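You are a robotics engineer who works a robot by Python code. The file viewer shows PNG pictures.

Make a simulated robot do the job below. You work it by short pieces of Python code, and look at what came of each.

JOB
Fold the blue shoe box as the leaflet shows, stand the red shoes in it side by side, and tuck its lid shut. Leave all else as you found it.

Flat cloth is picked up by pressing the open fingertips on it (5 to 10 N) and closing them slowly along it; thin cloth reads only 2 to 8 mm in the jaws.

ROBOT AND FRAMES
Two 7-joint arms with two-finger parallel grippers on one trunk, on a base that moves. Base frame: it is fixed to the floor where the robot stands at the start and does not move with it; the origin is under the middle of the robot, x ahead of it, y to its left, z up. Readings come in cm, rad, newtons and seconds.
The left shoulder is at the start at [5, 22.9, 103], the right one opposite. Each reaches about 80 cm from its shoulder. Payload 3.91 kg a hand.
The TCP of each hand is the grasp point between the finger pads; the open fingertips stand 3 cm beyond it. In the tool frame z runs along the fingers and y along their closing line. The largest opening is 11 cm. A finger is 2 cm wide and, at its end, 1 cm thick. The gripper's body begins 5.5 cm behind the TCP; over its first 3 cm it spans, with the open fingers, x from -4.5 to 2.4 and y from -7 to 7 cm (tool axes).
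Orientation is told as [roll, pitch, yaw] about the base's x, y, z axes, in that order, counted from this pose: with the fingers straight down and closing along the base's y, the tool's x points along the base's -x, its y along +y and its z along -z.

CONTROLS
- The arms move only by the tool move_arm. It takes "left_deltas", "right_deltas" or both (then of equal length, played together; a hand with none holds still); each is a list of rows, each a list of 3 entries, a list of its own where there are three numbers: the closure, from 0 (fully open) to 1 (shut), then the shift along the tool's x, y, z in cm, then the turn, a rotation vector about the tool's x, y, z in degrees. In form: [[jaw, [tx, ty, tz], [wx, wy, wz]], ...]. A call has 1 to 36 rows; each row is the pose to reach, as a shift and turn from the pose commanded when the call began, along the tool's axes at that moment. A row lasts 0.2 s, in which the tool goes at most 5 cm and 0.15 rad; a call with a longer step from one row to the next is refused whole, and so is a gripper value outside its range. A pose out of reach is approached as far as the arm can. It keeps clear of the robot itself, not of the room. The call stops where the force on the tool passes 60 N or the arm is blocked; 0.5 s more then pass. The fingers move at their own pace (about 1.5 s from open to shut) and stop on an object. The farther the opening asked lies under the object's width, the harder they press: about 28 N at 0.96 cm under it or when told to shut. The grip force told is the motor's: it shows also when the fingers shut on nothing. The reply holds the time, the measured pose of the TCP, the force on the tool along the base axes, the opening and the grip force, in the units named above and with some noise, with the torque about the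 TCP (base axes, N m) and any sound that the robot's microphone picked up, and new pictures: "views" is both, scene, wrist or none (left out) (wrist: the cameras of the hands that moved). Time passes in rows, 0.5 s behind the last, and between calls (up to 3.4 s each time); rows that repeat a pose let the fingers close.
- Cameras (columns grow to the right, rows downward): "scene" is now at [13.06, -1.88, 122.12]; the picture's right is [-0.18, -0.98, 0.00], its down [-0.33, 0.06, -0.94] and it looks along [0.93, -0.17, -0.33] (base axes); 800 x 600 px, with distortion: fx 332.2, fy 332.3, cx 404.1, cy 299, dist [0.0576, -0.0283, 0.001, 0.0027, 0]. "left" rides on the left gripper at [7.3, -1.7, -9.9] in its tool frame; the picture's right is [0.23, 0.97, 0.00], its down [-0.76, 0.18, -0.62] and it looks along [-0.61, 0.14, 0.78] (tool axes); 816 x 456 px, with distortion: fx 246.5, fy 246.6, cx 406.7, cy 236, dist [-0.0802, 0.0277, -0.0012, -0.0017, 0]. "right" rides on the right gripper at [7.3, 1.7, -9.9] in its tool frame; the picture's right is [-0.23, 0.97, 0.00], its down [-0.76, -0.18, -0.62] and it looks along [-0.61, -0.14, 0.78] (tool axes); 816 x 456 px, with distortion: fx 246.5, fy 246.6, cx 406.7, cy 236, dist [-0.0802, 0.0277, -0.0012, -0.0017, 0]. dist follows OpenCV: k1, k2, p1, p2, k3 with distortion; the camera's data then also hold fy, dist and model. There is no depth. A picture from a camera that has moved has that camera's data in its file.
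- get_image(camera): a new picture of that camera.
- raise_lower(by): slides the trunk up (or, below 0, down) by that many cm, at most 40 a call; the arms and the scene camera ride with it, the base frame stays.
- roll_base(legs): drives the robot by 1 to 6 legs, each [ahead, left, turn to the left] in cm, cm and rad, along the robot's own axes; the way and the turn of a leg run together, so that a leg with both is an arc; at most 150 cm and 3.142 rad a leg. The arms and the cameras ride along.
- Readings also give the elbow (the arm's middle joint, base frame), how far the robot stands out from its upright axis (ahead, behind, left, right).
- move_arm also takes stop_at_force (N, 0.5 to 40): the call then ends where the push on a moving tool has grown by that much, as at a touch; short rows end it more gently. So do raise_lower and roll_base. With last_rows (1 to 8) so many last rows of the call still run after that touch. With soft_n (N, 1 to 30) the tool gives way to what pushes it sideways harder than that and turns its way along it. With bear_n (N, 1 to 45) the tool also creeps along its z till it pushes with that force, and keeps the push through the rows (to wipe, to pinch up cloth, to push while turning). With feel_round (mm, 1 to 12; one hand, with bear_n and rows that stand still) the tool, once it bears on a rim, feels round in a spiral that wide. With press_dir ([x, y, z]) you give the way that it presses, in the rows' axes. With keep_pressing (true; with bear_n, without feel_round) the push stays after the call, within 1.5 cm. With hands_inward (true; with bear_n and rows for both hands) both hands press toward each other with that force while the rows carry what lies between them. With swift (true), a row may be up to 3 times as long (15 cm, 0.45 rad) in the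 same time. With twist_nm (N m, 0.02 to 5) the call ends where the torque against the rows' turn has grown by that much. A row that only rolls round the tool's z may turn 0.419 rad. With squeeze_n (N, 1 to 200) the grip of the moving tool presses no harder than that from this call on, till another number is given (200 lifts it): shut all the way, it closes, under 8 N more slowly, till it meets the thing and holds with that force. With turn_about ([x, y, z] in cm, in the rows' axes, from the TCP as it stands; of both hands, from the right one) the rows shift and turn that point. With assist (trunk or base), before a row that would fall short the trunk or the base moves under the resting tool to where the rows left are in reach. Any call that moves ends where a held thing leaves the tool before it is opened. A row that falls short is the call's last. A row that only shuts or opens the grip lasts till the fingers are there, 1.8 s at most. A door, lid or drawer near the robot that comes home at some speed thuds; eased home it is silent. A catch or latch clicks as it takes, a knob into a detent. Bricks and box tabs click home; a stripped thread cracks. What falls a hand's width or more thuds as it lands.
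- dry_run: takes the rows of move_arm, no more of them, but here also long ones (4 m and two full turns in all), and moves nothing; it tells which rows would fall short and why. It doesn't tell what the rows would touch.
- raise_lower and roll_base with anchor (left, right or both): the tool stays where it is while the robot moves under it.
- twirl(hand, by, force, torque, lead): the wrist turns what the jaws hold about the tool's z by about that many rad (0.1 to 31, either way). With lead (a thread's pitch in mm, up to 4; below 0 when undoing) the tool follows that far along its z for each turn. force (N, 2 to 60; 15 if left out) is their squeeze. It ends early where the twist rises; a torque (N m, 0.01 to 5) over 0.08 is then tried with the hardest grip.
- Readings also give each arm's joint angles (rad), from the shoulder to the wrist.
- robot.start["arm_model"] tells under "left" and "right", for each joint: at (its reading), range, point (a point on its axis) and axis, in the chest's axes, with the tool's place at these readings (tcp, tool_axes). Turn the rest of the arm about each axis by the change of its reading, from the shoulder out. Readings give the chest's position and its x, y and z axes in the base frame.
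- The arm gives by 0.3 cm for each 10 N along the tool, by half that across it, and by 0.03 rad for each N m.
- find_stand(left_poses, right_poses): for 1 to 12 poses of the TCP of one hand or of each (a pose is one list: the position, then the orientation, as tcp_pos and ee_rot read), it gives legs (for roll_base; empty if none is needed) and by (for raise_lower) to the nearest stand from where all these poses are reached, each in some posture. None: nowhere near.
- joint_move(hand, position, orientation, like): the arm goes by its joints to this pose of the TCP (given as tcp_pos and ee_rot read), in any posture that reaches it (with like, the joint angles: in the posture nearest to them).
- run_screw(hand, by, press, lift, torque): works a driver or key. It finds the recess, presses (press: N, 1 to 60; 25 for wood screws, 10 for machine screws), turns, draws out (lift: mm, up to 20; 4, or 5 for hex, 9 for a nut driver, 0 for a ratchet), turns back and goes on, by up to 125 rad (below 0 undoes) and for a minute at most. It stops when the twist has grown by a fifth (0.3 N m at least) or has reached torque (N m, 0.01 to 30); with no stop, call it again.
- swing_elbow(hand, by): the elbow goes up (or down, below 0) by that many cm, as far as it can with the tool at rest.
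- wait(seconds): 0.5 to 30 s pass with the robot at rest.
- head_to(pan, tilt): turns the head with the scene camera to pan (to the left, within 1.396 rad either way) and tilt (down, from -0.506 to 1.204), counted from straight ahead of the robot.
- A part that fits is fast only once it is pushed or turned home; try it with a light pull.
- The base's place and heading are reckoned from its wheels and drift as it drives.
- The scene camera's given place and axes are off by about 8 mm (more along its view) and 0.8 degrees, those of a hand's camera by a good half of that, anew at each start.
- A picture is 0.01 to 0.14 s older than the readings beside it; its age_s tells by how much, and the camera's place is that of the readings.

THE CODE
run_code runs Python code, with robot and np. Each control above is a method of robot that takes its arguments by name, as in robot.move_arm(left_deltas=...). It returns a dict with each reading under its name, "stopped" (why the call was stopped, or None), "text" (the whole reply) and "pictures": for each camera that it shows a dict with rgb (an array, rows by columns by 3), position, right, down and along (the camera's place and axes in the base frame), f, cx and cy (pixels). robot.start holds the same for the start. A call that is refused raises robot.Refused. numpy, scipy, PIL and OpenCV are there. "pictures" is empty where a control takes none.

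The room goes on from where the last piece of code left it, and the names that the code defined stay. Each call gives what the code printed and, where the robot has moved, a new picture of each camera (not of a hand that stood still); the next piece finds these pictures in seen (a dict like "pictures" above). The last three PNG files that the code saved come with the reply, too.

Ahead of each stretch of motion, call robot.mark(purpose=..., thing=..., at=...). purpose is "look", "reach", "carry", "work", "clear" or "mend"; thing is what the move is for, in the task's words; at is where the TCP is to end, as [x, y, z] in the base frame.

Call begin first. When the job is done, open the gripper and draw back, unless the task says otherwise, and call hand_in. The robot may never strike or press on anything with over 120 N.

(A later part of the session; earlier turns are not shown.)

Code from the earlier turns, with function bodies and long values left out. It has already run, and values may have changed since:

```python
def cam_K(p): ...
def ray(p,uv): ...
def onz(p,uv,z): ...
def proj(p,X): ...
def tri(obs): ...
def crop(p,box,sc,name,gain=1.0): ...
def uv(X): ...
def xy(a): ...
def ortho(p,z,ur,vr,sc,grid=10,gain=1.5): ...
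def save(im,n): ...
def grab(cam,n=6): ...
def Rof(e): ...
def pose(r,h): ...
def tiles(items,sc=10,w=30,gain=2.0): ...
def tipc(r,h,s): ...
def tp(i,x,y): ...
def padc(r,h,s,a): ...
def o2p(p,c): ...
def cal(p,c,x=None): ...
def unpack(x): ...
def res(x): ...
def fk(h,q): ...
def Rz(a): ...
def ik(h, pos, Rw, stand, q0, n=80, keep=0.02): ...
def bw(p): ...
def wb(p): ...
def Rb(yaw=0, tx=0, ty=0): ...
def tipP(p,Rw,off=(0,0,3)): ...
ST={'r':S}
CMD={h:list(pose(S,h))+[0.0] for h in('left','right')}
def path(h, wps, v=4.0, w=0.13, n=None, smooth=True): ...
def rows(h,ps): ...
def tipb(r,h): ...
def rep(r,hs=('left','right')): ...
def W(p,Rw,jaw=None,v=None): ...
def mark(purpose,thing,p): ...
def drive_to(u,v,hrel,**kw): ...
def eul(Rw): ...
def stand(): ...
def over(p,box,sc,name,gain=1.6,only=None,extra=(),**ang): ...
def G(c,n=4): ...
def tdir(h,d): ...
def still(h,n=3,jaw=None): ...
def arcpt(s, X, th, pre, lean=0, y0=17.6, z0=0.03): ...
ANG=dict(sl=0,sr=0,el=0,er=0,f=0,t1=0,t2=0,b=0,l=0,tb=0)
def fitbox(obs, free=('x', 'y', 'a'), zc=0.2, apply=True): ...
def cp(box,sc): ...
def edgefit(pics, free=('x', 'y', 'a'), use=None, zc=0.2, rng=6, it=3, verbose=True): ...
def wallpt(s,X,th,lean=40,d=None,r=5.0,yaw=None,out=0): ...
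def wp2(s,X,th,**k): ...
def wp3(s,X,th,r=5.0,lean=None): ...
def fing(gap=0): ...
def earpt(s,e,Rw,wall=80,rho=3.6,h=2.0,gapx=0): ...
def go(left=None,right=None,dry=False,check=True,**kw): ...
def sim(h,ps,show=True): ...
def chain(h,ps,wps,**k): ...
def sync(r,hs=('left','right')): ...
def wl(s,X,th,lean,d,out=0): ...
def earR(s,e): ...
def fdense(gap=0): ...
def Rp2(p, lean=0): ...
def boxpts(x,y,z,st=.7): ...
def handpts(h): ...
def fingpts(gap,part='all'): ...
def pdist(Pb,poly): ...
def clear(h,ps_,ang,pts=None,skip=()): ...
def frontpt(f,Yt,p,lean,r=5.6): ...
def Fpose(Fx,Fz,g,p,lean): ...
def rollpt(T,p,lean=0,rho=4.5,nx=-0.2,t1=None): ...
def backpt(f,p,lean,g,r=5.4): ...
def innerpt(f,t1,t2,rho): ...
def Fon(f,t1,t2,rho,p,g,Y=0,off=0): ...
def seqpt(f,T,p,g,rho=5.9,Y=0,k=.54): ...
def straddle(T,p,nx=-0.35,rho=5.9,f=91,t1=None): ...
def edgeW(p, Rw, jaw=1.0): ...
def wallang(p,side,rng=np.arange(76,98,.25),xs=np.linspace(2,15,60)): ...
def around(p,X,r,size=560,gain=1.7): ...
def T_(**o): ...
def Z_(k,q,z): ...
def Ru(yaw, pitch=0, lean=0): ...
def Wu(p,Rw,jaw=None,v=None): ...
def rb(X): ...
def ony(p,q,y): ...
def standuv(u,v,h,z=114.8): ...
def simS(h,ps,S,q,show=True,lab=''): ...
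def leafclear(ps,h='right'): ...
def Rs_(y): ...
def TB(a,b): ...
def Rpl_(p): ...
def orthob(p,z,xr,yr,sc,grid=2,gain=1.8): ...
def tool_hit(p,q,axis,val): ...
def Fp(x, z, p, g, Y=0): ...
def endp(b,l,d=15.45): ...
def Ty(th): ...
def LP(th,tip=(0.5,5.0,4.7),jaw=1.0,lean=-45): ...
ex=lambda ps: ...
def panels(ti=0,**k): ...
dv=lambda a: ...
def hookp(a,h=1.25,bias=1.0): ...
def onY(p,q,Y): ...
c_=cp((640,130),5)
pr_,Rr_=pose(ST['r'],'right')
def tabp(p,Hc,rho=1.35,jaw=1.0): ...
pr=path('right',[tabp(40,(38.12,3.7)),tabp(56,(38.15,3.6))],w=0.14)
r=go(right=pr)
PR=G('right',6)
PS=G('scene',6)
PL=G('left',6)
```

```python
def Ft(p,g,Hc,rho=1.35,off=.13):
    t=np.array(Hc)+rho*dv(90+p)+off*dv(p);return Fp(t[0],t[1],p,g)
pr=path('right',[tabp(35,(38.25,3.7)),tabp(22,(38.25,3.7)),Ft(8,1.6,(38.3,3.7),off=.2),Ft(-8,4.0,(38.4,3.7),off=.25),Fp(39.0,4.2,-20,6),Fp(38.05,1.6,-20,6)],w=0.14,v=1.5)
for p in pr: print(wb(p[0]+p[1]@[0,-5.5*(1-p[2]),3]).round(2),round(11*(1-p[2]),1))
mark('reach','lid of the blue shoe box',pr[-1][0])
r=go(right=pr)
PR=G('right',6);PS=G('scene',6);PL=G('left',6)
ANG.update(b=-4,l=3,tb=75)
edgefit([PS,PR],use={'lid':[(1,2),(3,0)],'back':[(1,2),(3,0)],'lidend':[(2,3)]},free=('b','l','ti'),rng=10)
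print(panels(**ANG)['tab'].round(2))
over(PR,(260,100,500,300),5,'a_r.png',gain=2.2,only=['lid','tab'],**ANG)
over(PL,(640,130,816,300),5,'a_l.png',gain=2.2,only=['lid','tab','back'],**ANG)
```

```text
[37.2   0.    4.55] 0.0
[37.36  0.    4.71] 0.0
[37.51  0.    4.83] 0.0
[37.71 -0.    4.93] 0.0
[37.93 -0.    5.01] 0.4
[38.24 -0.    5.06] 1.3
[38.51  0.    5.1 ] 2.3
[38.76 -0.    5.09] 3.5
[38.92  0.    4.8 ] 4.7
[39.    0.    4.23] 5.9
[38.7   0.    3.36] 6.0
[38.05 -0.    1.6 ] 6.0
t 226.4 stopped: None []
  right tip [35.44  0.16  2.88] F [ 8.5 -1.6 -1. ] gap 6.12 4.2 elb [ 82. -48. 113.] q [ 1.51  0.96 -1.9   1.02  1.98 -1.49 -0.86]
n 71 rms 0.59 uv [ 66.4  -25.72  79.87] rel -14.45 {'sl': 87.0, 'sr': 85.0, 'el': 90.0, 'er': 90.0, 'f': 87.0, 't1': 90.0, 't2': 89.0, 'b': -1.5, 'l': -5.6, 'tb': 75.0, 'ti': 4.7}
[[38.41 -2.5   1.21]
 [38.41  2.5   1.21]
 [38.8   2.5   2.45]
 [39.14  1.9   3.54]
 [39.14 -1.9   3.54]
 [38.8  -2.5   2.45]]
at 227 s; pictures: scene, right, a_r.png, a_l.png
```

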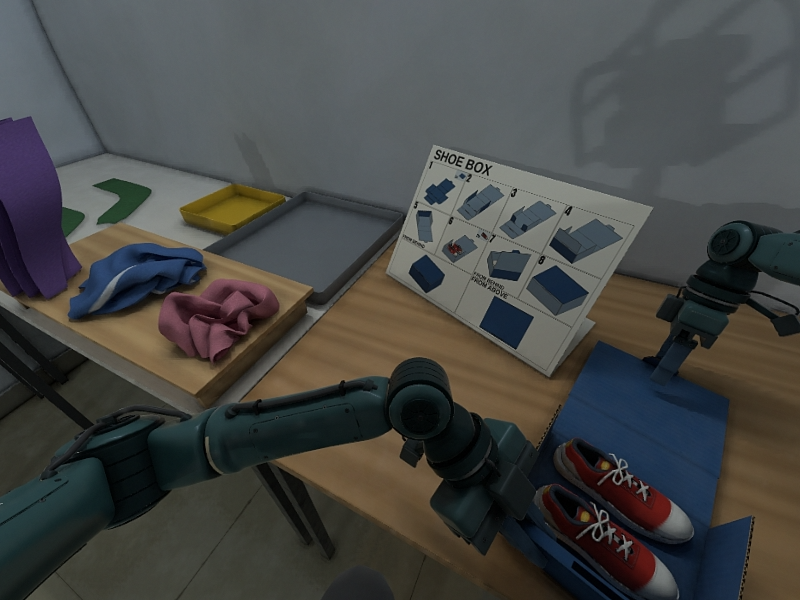

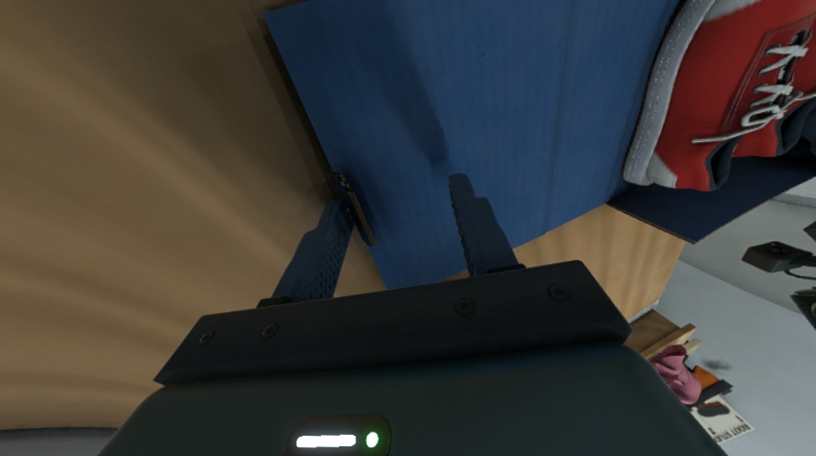

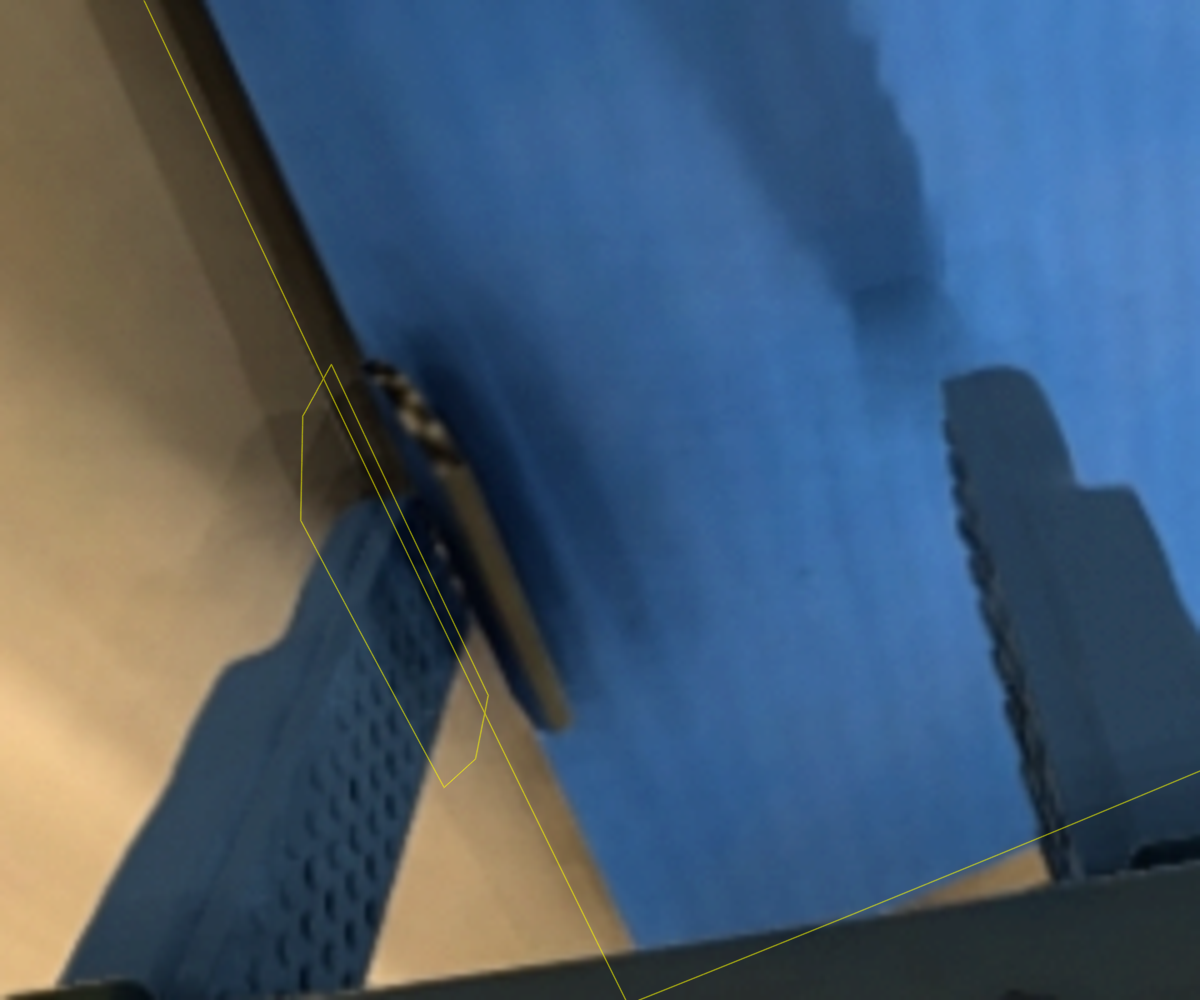

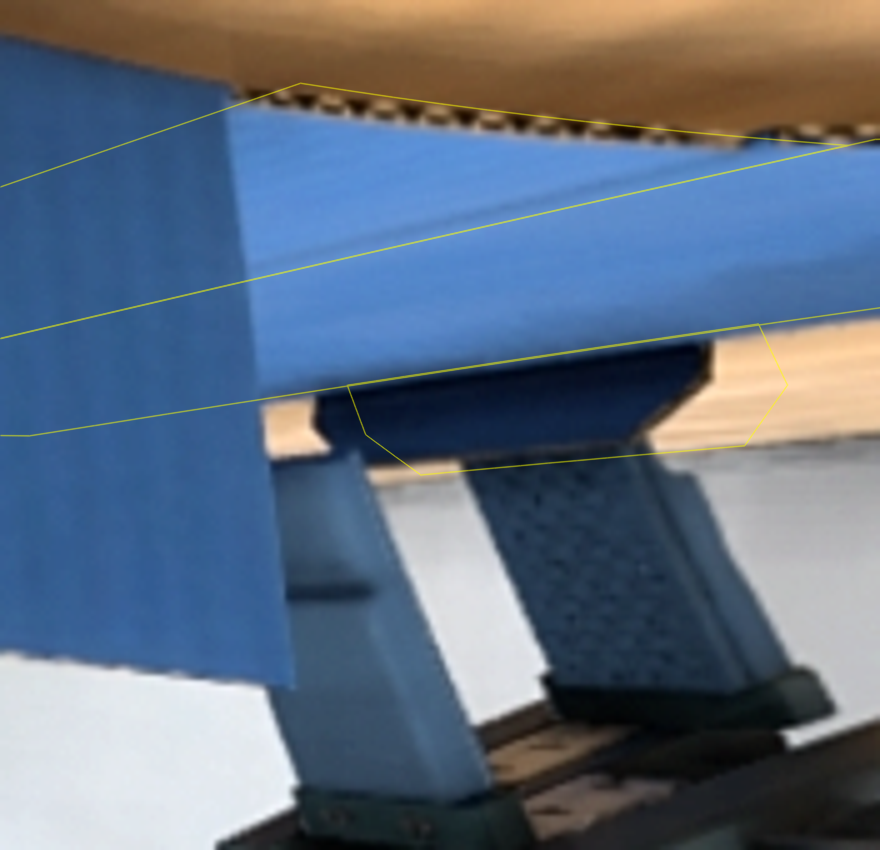

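```python
pr=path('right',[Fp(39.05,1.4,-20,6)],n=2)
mark('mend','lid of the blue shoe box',pr[-1][0])
r=go(right=pr)
PR=G('right',6);PS=G('scene',6);PL=G('left',6)
ANG.update(b=-3,l=-1,tb=85,ti=6)
edgefit([PS,PR],use={'lid':[(1,2),(3,0)],'back':[(1,2),(3,0)],'lidend':[(2,3)]},free=('x','y','a','b','l','ti'),rng=12)
print(panels(**ANG)['tab'].round(2))
over(PR,(260,100,500,300),5,'a_r.png',gain=2.2,only=['lid','tab'],**ANG)
over(PL,(640,130,816,300),5,'a_l.png',gain=2.2,only=['lid','tab','back'],**ANG)
```

```text
t 227.5 stopped: None []
  right tip [36.19  0.22  2.38] F [ 0.2 -0.3  0. ] gap 5.98 0.1 elb [ 83. -47. 112.] q [ 1.49  0.92 -1.89  0.93  1.99 -1.51 -0.91]
n 80 rms 0.42 uv [ 66.35 -25.83  79.87] rel -14.4 {'sl': 87.0, 'sr': 85.0, 'el': 90.0, 'er': 90.0, 'f': 87.0, 't1': 90.0, 't2': 89.0, 'b': -2.4, 'l': -1.8, 'tb': 85.0, 'ti': 5.9}
[[38.38 -2.5   2.67]
 [38.38  2.5   2.67]
 [38.46  2.5   3.97]
 [38.52  1.9   5.11]
 [38.52 -1.9   5.11]
 [38.46 -2.5   3.97]]
at 228 s; pictures: scene, right, a_r.png, a_l.png
```

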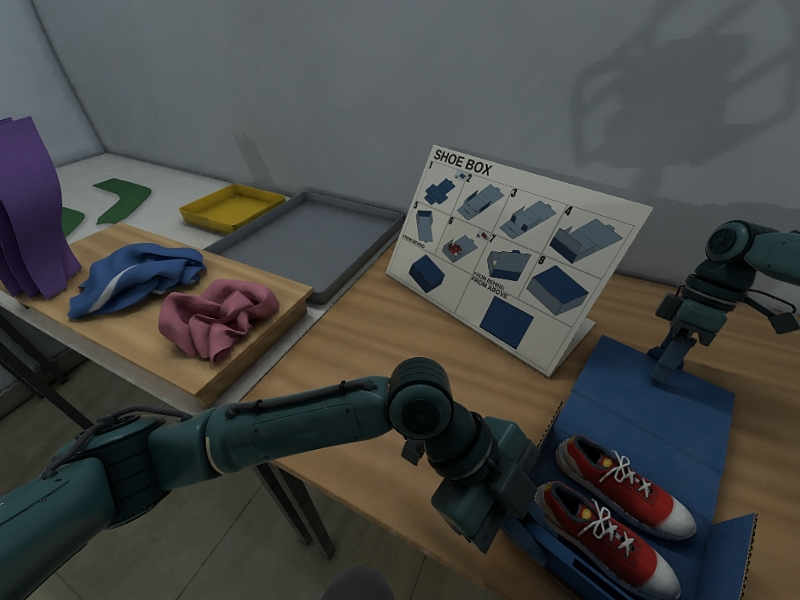

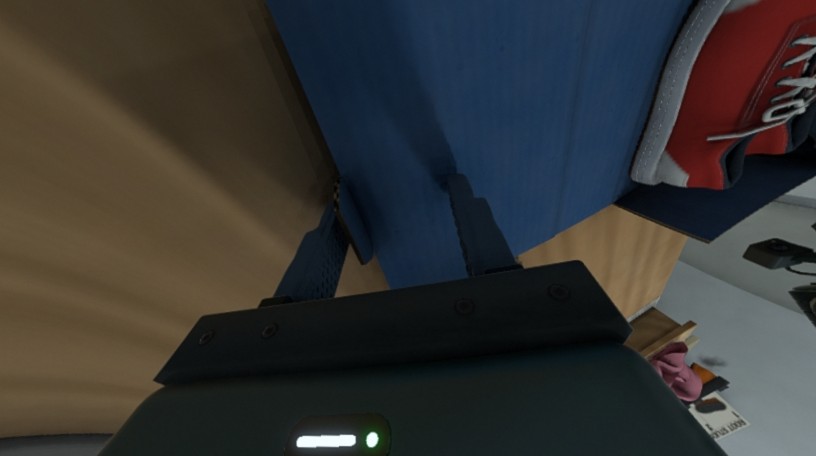

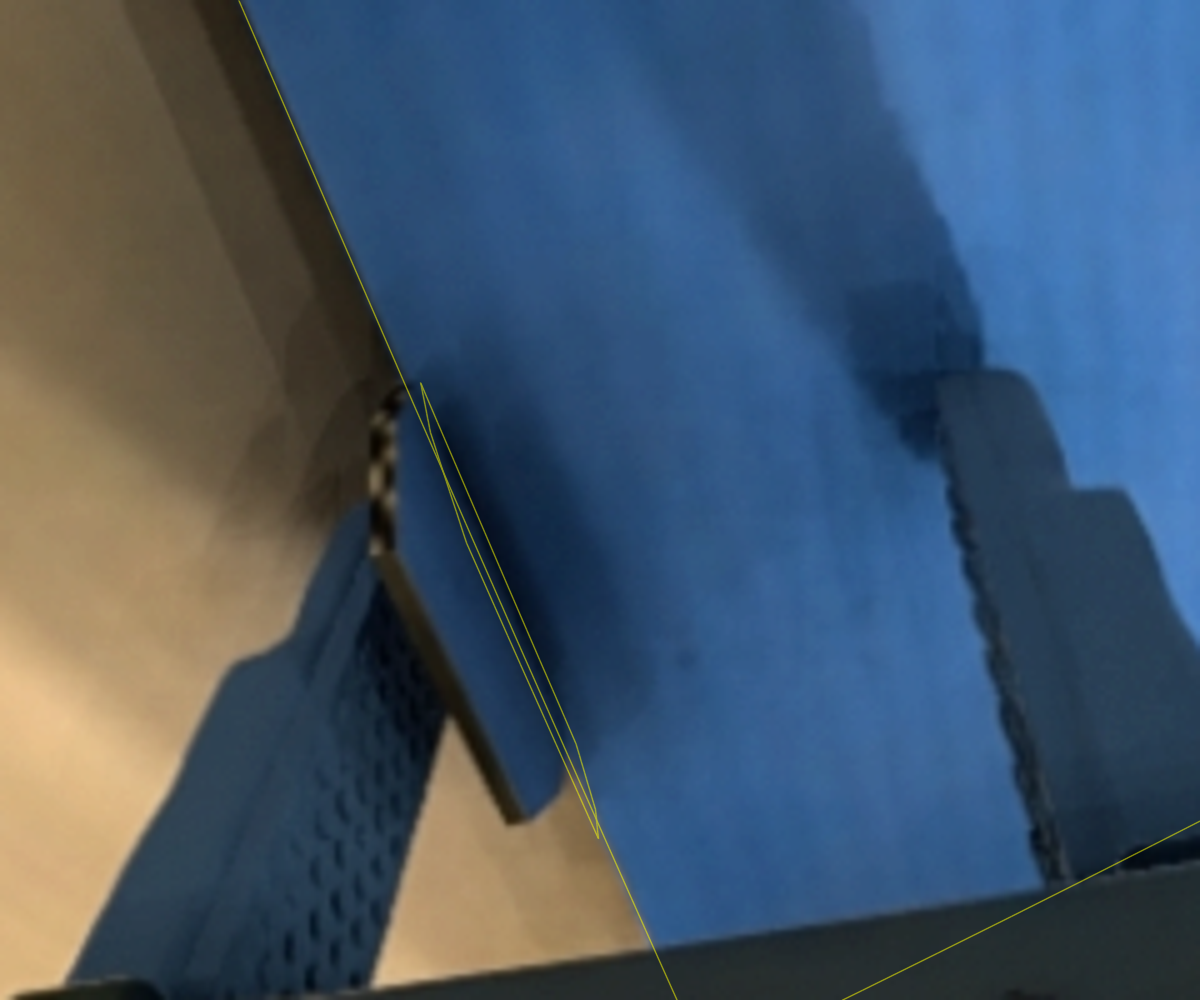

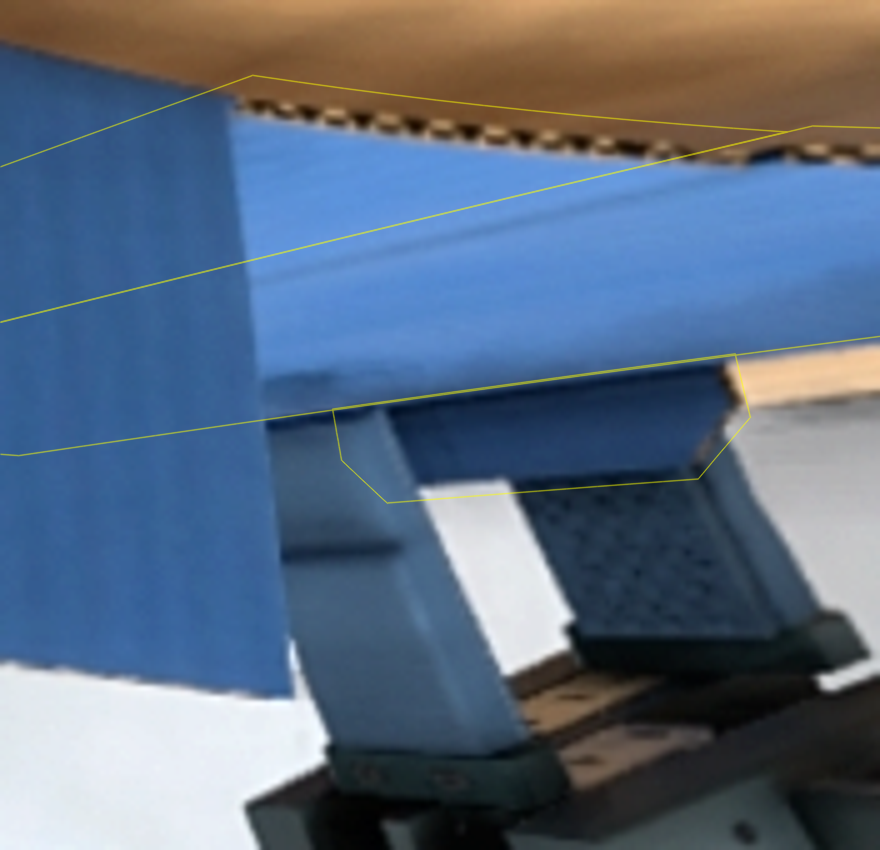

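```python
c_=cp((260,100),5)
P3_=[onY(PR,c_(*q),Y) for q,Y in(((397,388),-2.5),((380,553),-1.9),((517,822),1.9))];print(P3_,np.degrees(np.arctan2(P3_[1][2]-P3_[0][2],P3_[1][0]-P3_[0][0])))
def lidF(b,l,p,g,h=2.7,ti=0,dx=0,dz=0):
    Bc=Ty(ti)@[15.95,0,.15];ps_=ti+b+l;L_=Bc[[0,2]]+7.25*dv(ti+b);A=90+p
    if ps_<=A: F=L_+15.43*dv(ps_)+.13*dv(ps_-90)-h*dv(A)
    else: F=L_+(15.43-h)*dv(ps_)+.13*dv(ps_-90)
    return Fp(F[0]+dx,F[1]+dz,p,g)
w1=[lidF(-2.4,-1.8,-20,7.5,ti=8,dx=.15),lidF(4,8,-19,7,ti=6),lidF(14,15,-17,6,ti=3),lidF(27,22,-13,5.2),lidF(38,28,-9,4.8),lidF(48,34,-5,4.6)]
w2=[lidF(60,41,0,4.6),lidF(72,48,5,4.6),lidF(82,53,8,4.8),lidF(87,58,9,5)]
w3=[lidF(87,70,10,5),lidF(87,80,10,5),lidF(90,90,10,5)]
q=simS('right',w1,stand(),ST['r']['right_joint angles']);ql=ST['r']['left_joint angles']
SC=(35.5,-17.5,2)
for t in np.linspace(0,1,5)[1:]:
    S=standuv(*(np.array([39.1,-17.2,26.5])*(1-t)+np.array(SC)*t));q=simS('right',w1[-1:],S,q,show=t==1);ql=simS('left',[LP(3)],S,ql,show=t==1,lab='L')
q=simS('right',w2+w3,S,q)
print(leafclear(w1))
for (b,l) in((72,48),(82,53),(87,58),(87,65),(87,70)): print(b,l,clear('left',LP(3),dict(b=b,l=l,ti=0,tb=70),skip=('base','front','top','inner','sidel','earl')),clear('left',LP(3),dict(b=b,l=l,ti=0,tb=70),pts=fingpts(1.3),skip=('base','front','top','inner','sidel','earl')))
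```

```text
[array([38.62, -2.5 ,  2.57]), array([39.28, -1.9 ,  4.68]), array([39.29,  1.9 ,  4.34])] 72.63051508901583
 [34.1 -0.   2.7] [ 1.52  1.   -1.9   1.11  1.97 -1.48 -0.82] 0.0 [ 82. -49. 113.]
 [33.5  0.   6.3] [ 1.61  1.05 -1.89  1.22  1.94 -1.53 -0.75] 0.0 [ 81. -51. 115.]
 [32.3  0.   9.5] [ 1.69  1.11 -1.89  1.35  1.91 -1.56 -0.66] 0.0 [ 80. -53. 116.]
 [29.5 -0.  13. ] [ 1.8   1.21 -1.87  1.58  1.85 -1.59 -0.51] 0.0 [ 78. -55. 117.]
 [25.3 -0.  16.4] [ 1.89  1.29 -1.84  1.83  1.81 -1.64 -0.32] 0.0 [ 76. -57. 117.]
 [20.6  0.  18.3] [ 1.96  1.35 -1.82  2.06  1.8  -1.66 -0.14] 0.0 [ 75. -58. 117.]
 [20.6  0.  18.3] [ 1.82  0.56 -1.78  1.47  1.87 -1.56 -0.4 ] 0.0 [ 68. -54. 121.]
L [0.3 5.  4.7] [ 0.78  0.57 -1.18  2.    1.39 -1.08 -0.71] 0.0 [59. 21. 96.]
 [15.   0.  18.9] [ 1.89  0.63 -1.78  1.79  1.81 -1.5  -0.17] 0.0 [ 67. -56. 123.]
 [ 9.6  0.  17.9] [ 1.92  0.65 -1.8   2.05  1.73 -1.44  0.07] 0.001 [ 66. -57. 123.]
 [ 5.7  0.  16.1] [ 1.92  0.63 -1.83  2.21  1.64 -1.4   0.27] 0.0 [ 67. -56. 123.]
 [ 3.5  0.  14.4] [ 1.9   0.59 -1.85  2.29  1.57 -1.38  0.38] 0.0 [ 67. -55. 123.]
 [ 2.2 -0.  12. ] [ 1.86  0.56 -1.9   2.33  1.48 -1.36  0.48] 0.0 [ 68. -54. 122.]
 [ 1.5 -0.   9.9] [ 1.82  0.53 -1.94  2.34  1.4  -1.34  0.53] 0.0 [ 69. -53. 121.]
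 [ 0.8 -0.   7.1] [ 1.76  0.5  -2.    2.34  1.3  -1.31  0.59] 0.0 [ 69. -53. 119.]
[8.0, 7.6, 7.6, 8.1, 10.5, 13.9]
72 48 ('lid', 6.1) ('earr', 9.0)
82 53 ('lid', 2.5) ('lid', 7.3)
87 58 ('lid', 0.5) ('lid', 4.6)
87 65 ('lid', -0.1) ('lid', 2.9)
87 70 ('lid', -0.1) ('lid', 1.7)
at 228 s; pictures: none, as the robot has not moved
```

```python
def seg(h,wps,ns):
    out=[]
    for w_,n_ in zip(wps,ns): out=chain(h,out,[w_],n=n_)
    return out
w1=[lidF(-2.4,-1.8,-20,7.5,ti=8,dx=.45),lidF(2,7,-19,7,ti=7,dx=.1),lidF(14,15,-17,6,ti=3),lidF(27,22,-13,5.2),lidF(38,28,-9,4.8),lidF(48,34,-5,4.6)]
ns=[3,3,3,3,3,3]
pr=seg('right',w1,ns)
tp=(0.52,5.0,4.8)
pl=seg('left',[LP(12,tp),LP(11,tp),LP(6,tp),LP(1.5,tp),LP(-0.5,tp),LP(-1,tp)],ns)
for p in pr[:7]: print(wb(p[0]+p[1]@[0,-5.5*(1-p[2]),3]).round(2),round(11*(1-p[2]),1))
mark('work','back wall and lid of the blue shoe box',pr[-1][0])
r=go(left=pl,right=pr)
print(r['left_moment'])
PR=G('right',6);PS=G('scene',6);PL=G('left',6)
ANG.update(b=48,l=34,tb=70,ti=0,f=90)
over(PR,(100,0,816,330),1.7,'a_r.png',gain=2.2,only=['lid','tab','back','base'],**ANG)
over(PS,(480,250,800,600),3,'a_s.png',gain=2,only=['base','lid','back','tab','sidel','sider','top'],**ANG)
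```

```text
[38.69  0.06  1.41] 6.5
[38.31  0.03  1.42] 7.0
[37.92 -0.    1.43] 7.5
[37.63 -0.    2.56] 7.3
[37.35  0.    3.68] 7.2
[37.06  0.    4.8 ] 7.0
[36.45  0.    6.07] 6.7
t 231.9 stopped: None []
  left tip [0.61 5.04 4.75] F [-2.1 -0.3 -0.1] gap 1.28 27.7 elb [54. 18. 95.] q [ 0.88  0.1  -1.33  1.71  1.49 -1.26 -0.87]
  right tip [20.55  0.03 18.36] F [ 0.6  0.6 -0.2] gap 4.66 0.7 elb [ 75. -58. 117.] q [ 1.96  1.34 -1.82  2.06  1.8  -1.66 -0.14]
[0.03, -0.25, -0.08]
at 232 s; pictures: scene, right, left, a_r.png, a_s.png
```

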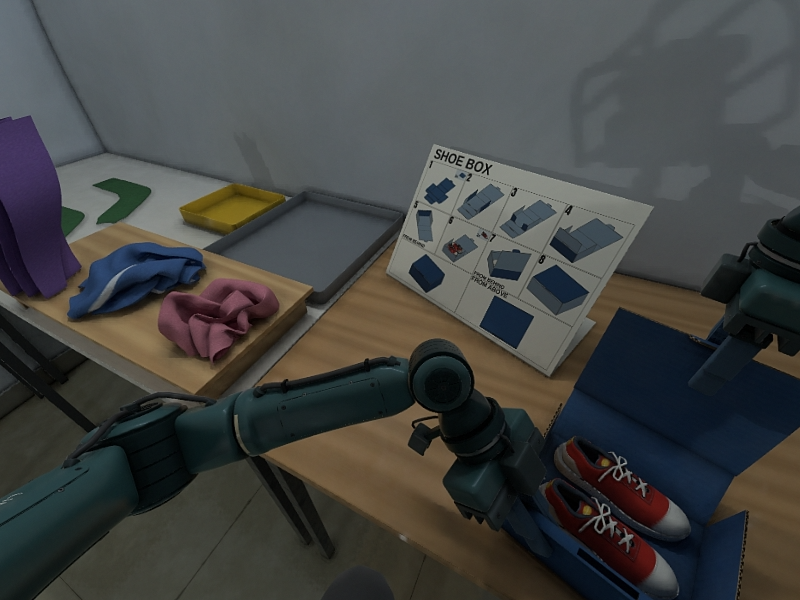

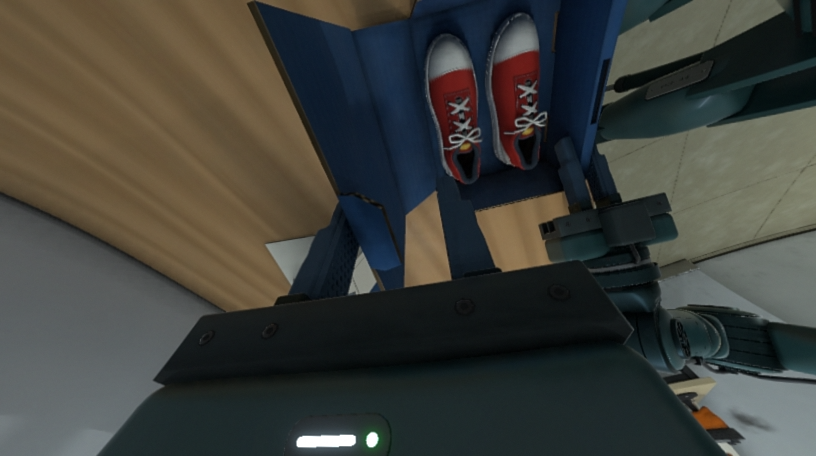

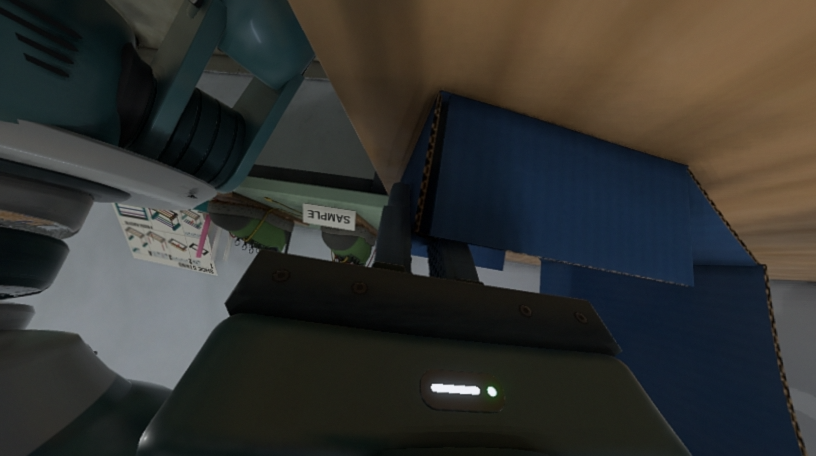

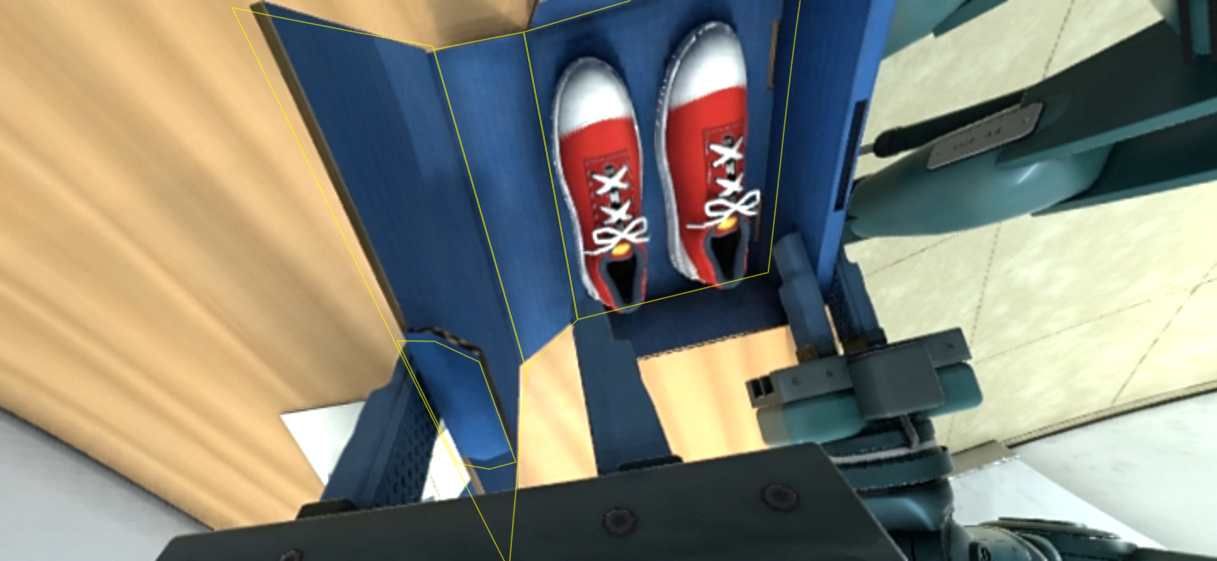

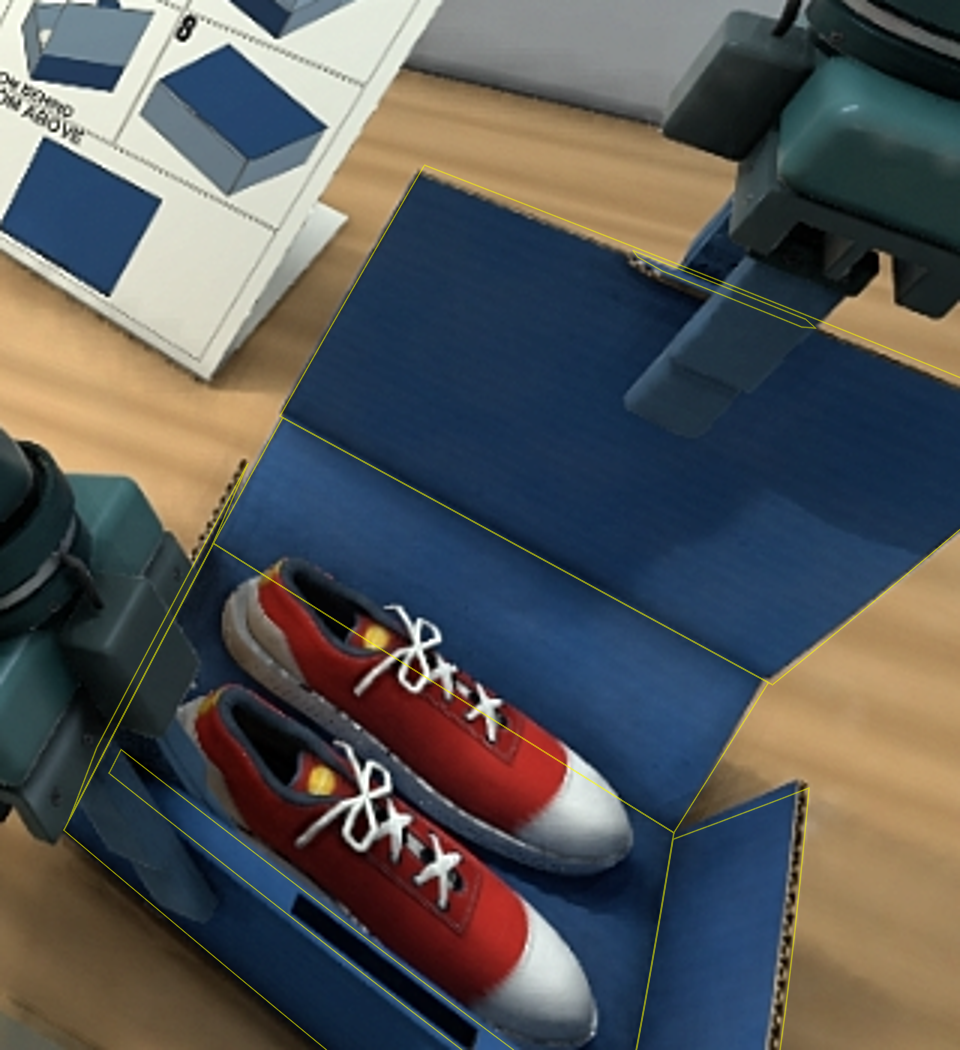

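```python
PRb=PR;crop(PR,(500,0,620,170),7,'a_l.png',3)
SC=(35,-17.8,5)
mark('work','lid of the blue shoe box',CMD['right'][0])
r=drive_to(*SC,anchor='both');rep(r)
PR=G('right',6);PS=G('scene',6);PL=G('left',6)
edgefit([PS,PR],use={'lid':[(1,2),(3,0)],'back':[(1,2),(3,0)],'lidend':[(2,3)],'front':[(0,1)]},free=('x','y','a','b','l'),rng=10)
over(PR,(100,0,816,330),1.7,'a_r.png',gain=2.2,only=['lid','tab','back','base','top','slot'],**ANG)
over(PS,(330,220,700,600),2.6,'a_s.png',gain=2,only=['base','lid','back','tab','sidel','sider','top','front'],**ANG)
```

```text
None [ 35.099 -17.655   0.   ] 5.236509567289727
t 235.8 stopped: None []
  left tip [0.62 5.07 4.72] F [-0.7  0.5 -0.2] gap 1.28 28.0 elb [58. 20. 96.] q [ 0.82  0.48 -1.17  1.89  1.47 -1.16 -0.75]
  right tip [20.5   0.12 18.44] F [ 0.8 -0.1  0.4] gap 4.66 0.4 elb [ 69. -54. 121.] q [ 1.83  0.63 -1.78  1.5   1.86 -1.57 -0.38]
n 115 rms 0.62 uv [ 66.38 -25.66  79.87] rel -14.44 {'sl': 87.0, 'sr': 85.0, 'el': 90.0, 'er': 90.0, 'f': 90.0, 't1': 90.0, 't2': 89.0, 'b': 42.2, 'l': 42.6, 'tb': 70.0}
at 236 s; pictures: scene, a_l.png, a_r.png, a_s.png
```

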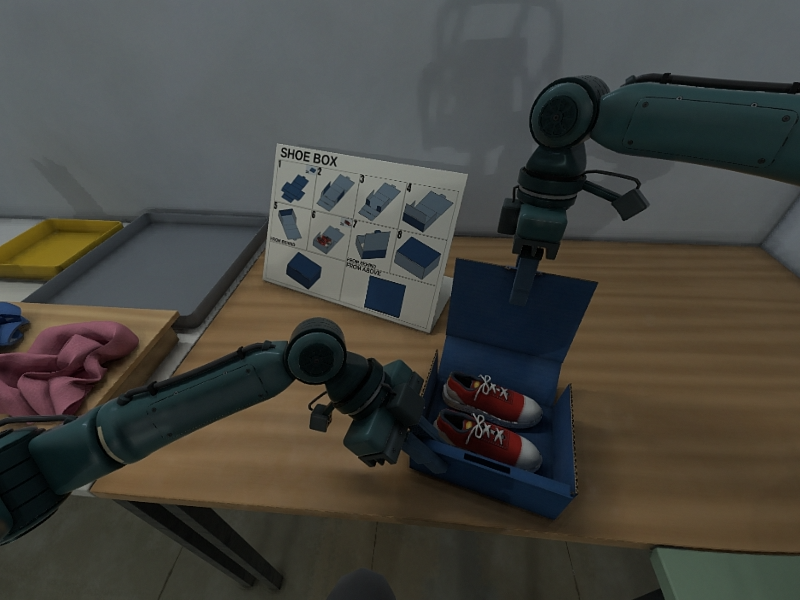

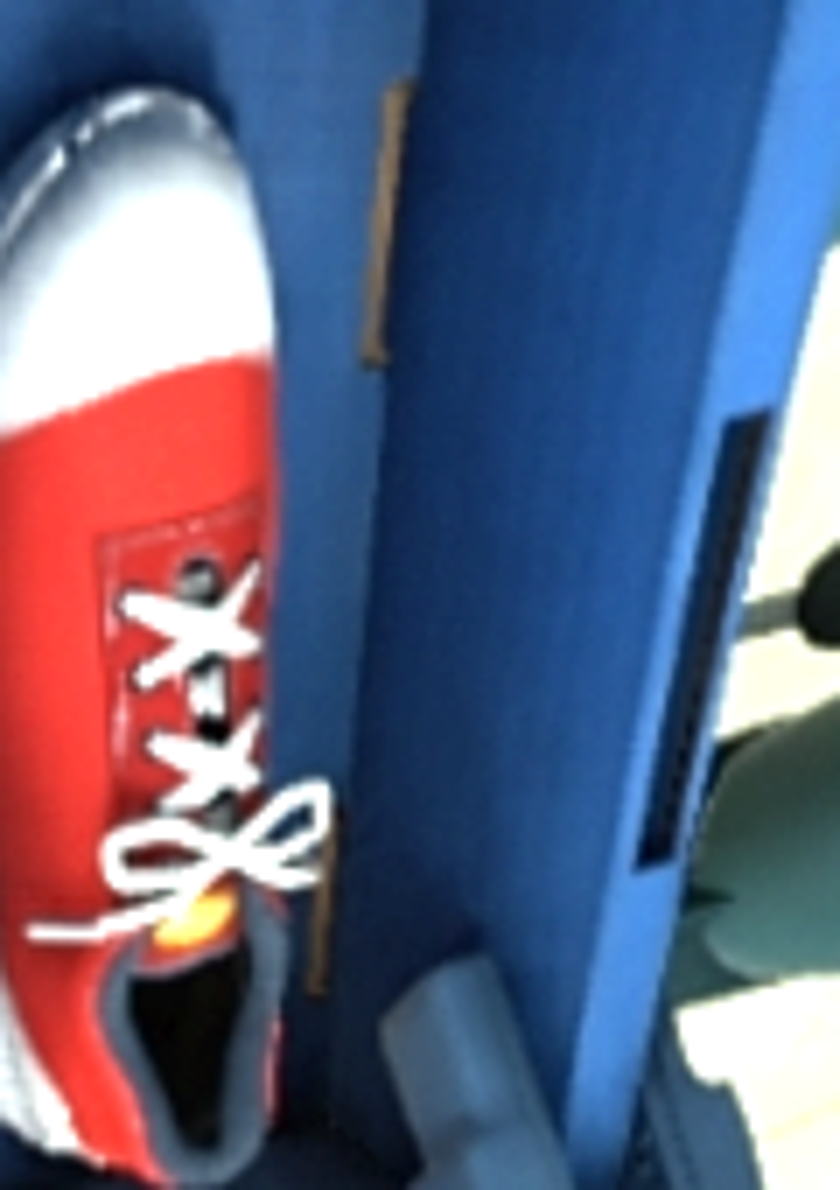

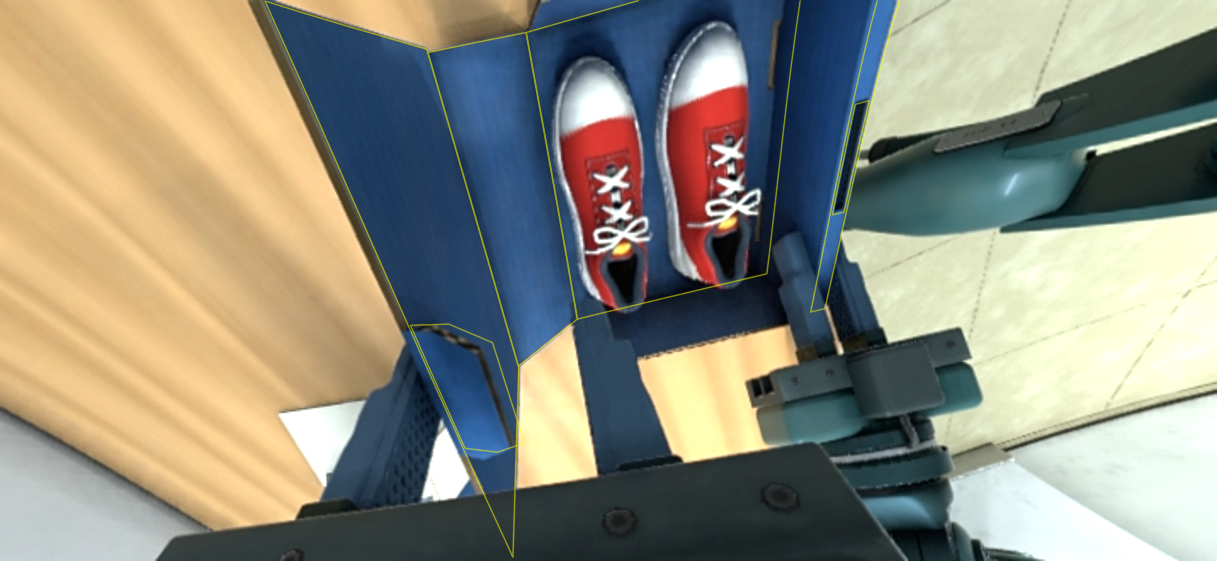

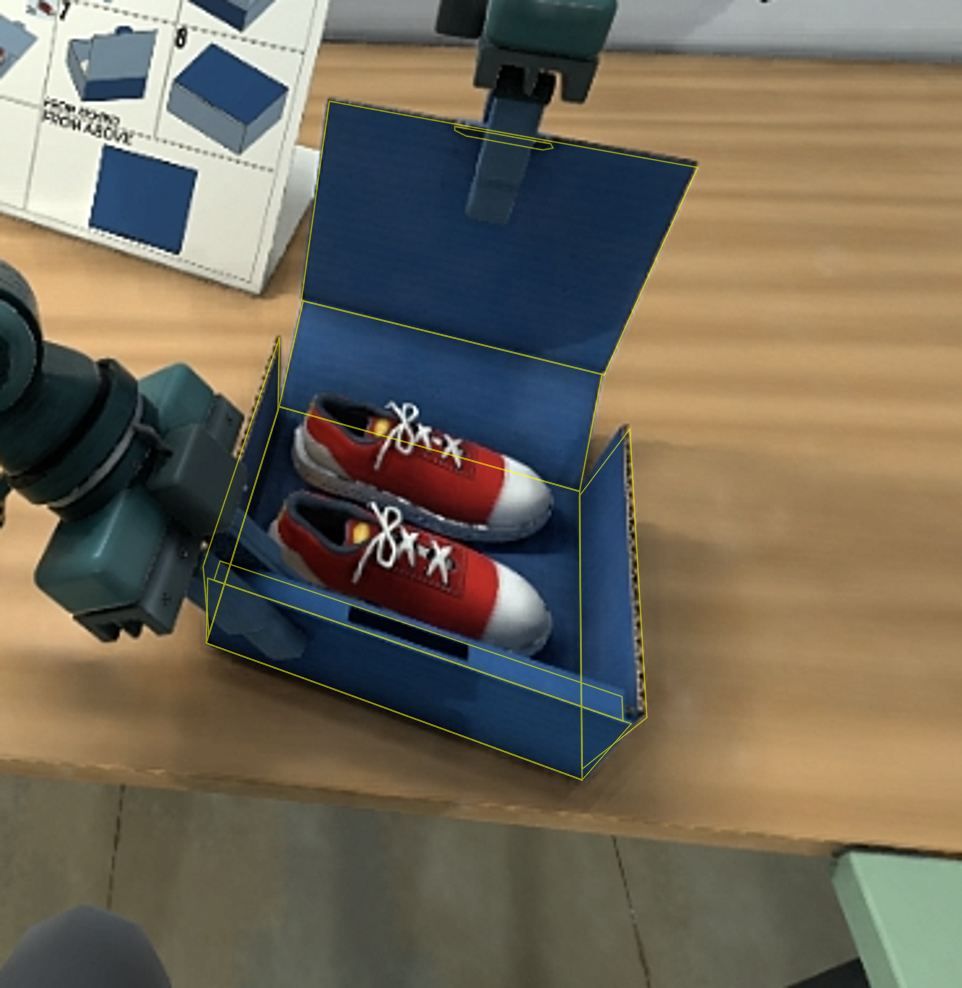

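```python
def Ftip(r=None):
    r=r or ST['r'];p_,R_=pose(r,'right');return wb(p_+R_@[0,-r['right_finger_gap']/2,3])
def dcontact():
    L_=panels(**ANG)['lid'][0][[0,2]];F=Ftip()[[0,2]];ps_=ANG['ti']+ANG['b']+ANG['l'];return round(float((F-L_)@dv(ps_)),2),round(float((F-L_)@dv(ps_-90)),2)
print(dcontact())
hh=2.25
w2=[lidF(57,43,0,4.6,hh),lidF(71,47,5,4.6,hh),lidF(83,52,8,4.8,hh)]
pr=seg('right',w2,[3,3,3])
mark('work','back wall and lid of the blue shoe box',pr[-1][0])
r=go(right=pr)
PR=G('right',6);PS=G('scene',6)
ANG.update(b=82,l=53,tb=64)
edgefit([PS,PR],use={'lid':[(1,2),(3,0)],'back':[(1,2),(3,0)],'lidend':[(2,3)]},free=('b','l'),rng=10);print(dcontact())
over(PR,(250,0,650,330),3,'a_r.png',gain=2.2,only=['lid','tab','back','base','top','slot','slotl','slotr','inner'],**ANG)
over(PS,(330,220,700,600),2.6,'a_s.png',gain=2,only=['base','lid','back','tab','sidel','sider','top','front'],**ANG)
```

```text
(13.3, 0.29)
t 238.1 stopped: None []
  right tip [ 5.16  0.03 16.32] F [ 0.5 -0.2  1.1] gap 4.77 0.1 elb [ 68. -56. 123.] q [ 1.92  0.68 -1.8   2.25  1.65 -1.45  0.31]
n 47 rms 1.36 uv [ 66.38 -25.66  79.87] rel -14.44 {'sl': 87.0, 'sr': 85.0, 'el': 90.0, 'er': 90.0, 'f': 90.0, 't1': 90.0, 't2': 89.0, 'b': 88.9, 'l': 44.4, 'tb': 64.0}
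(12.62, 0.11)
at 238 s; pictures: scene, right, a_r.png, a_s.png
```

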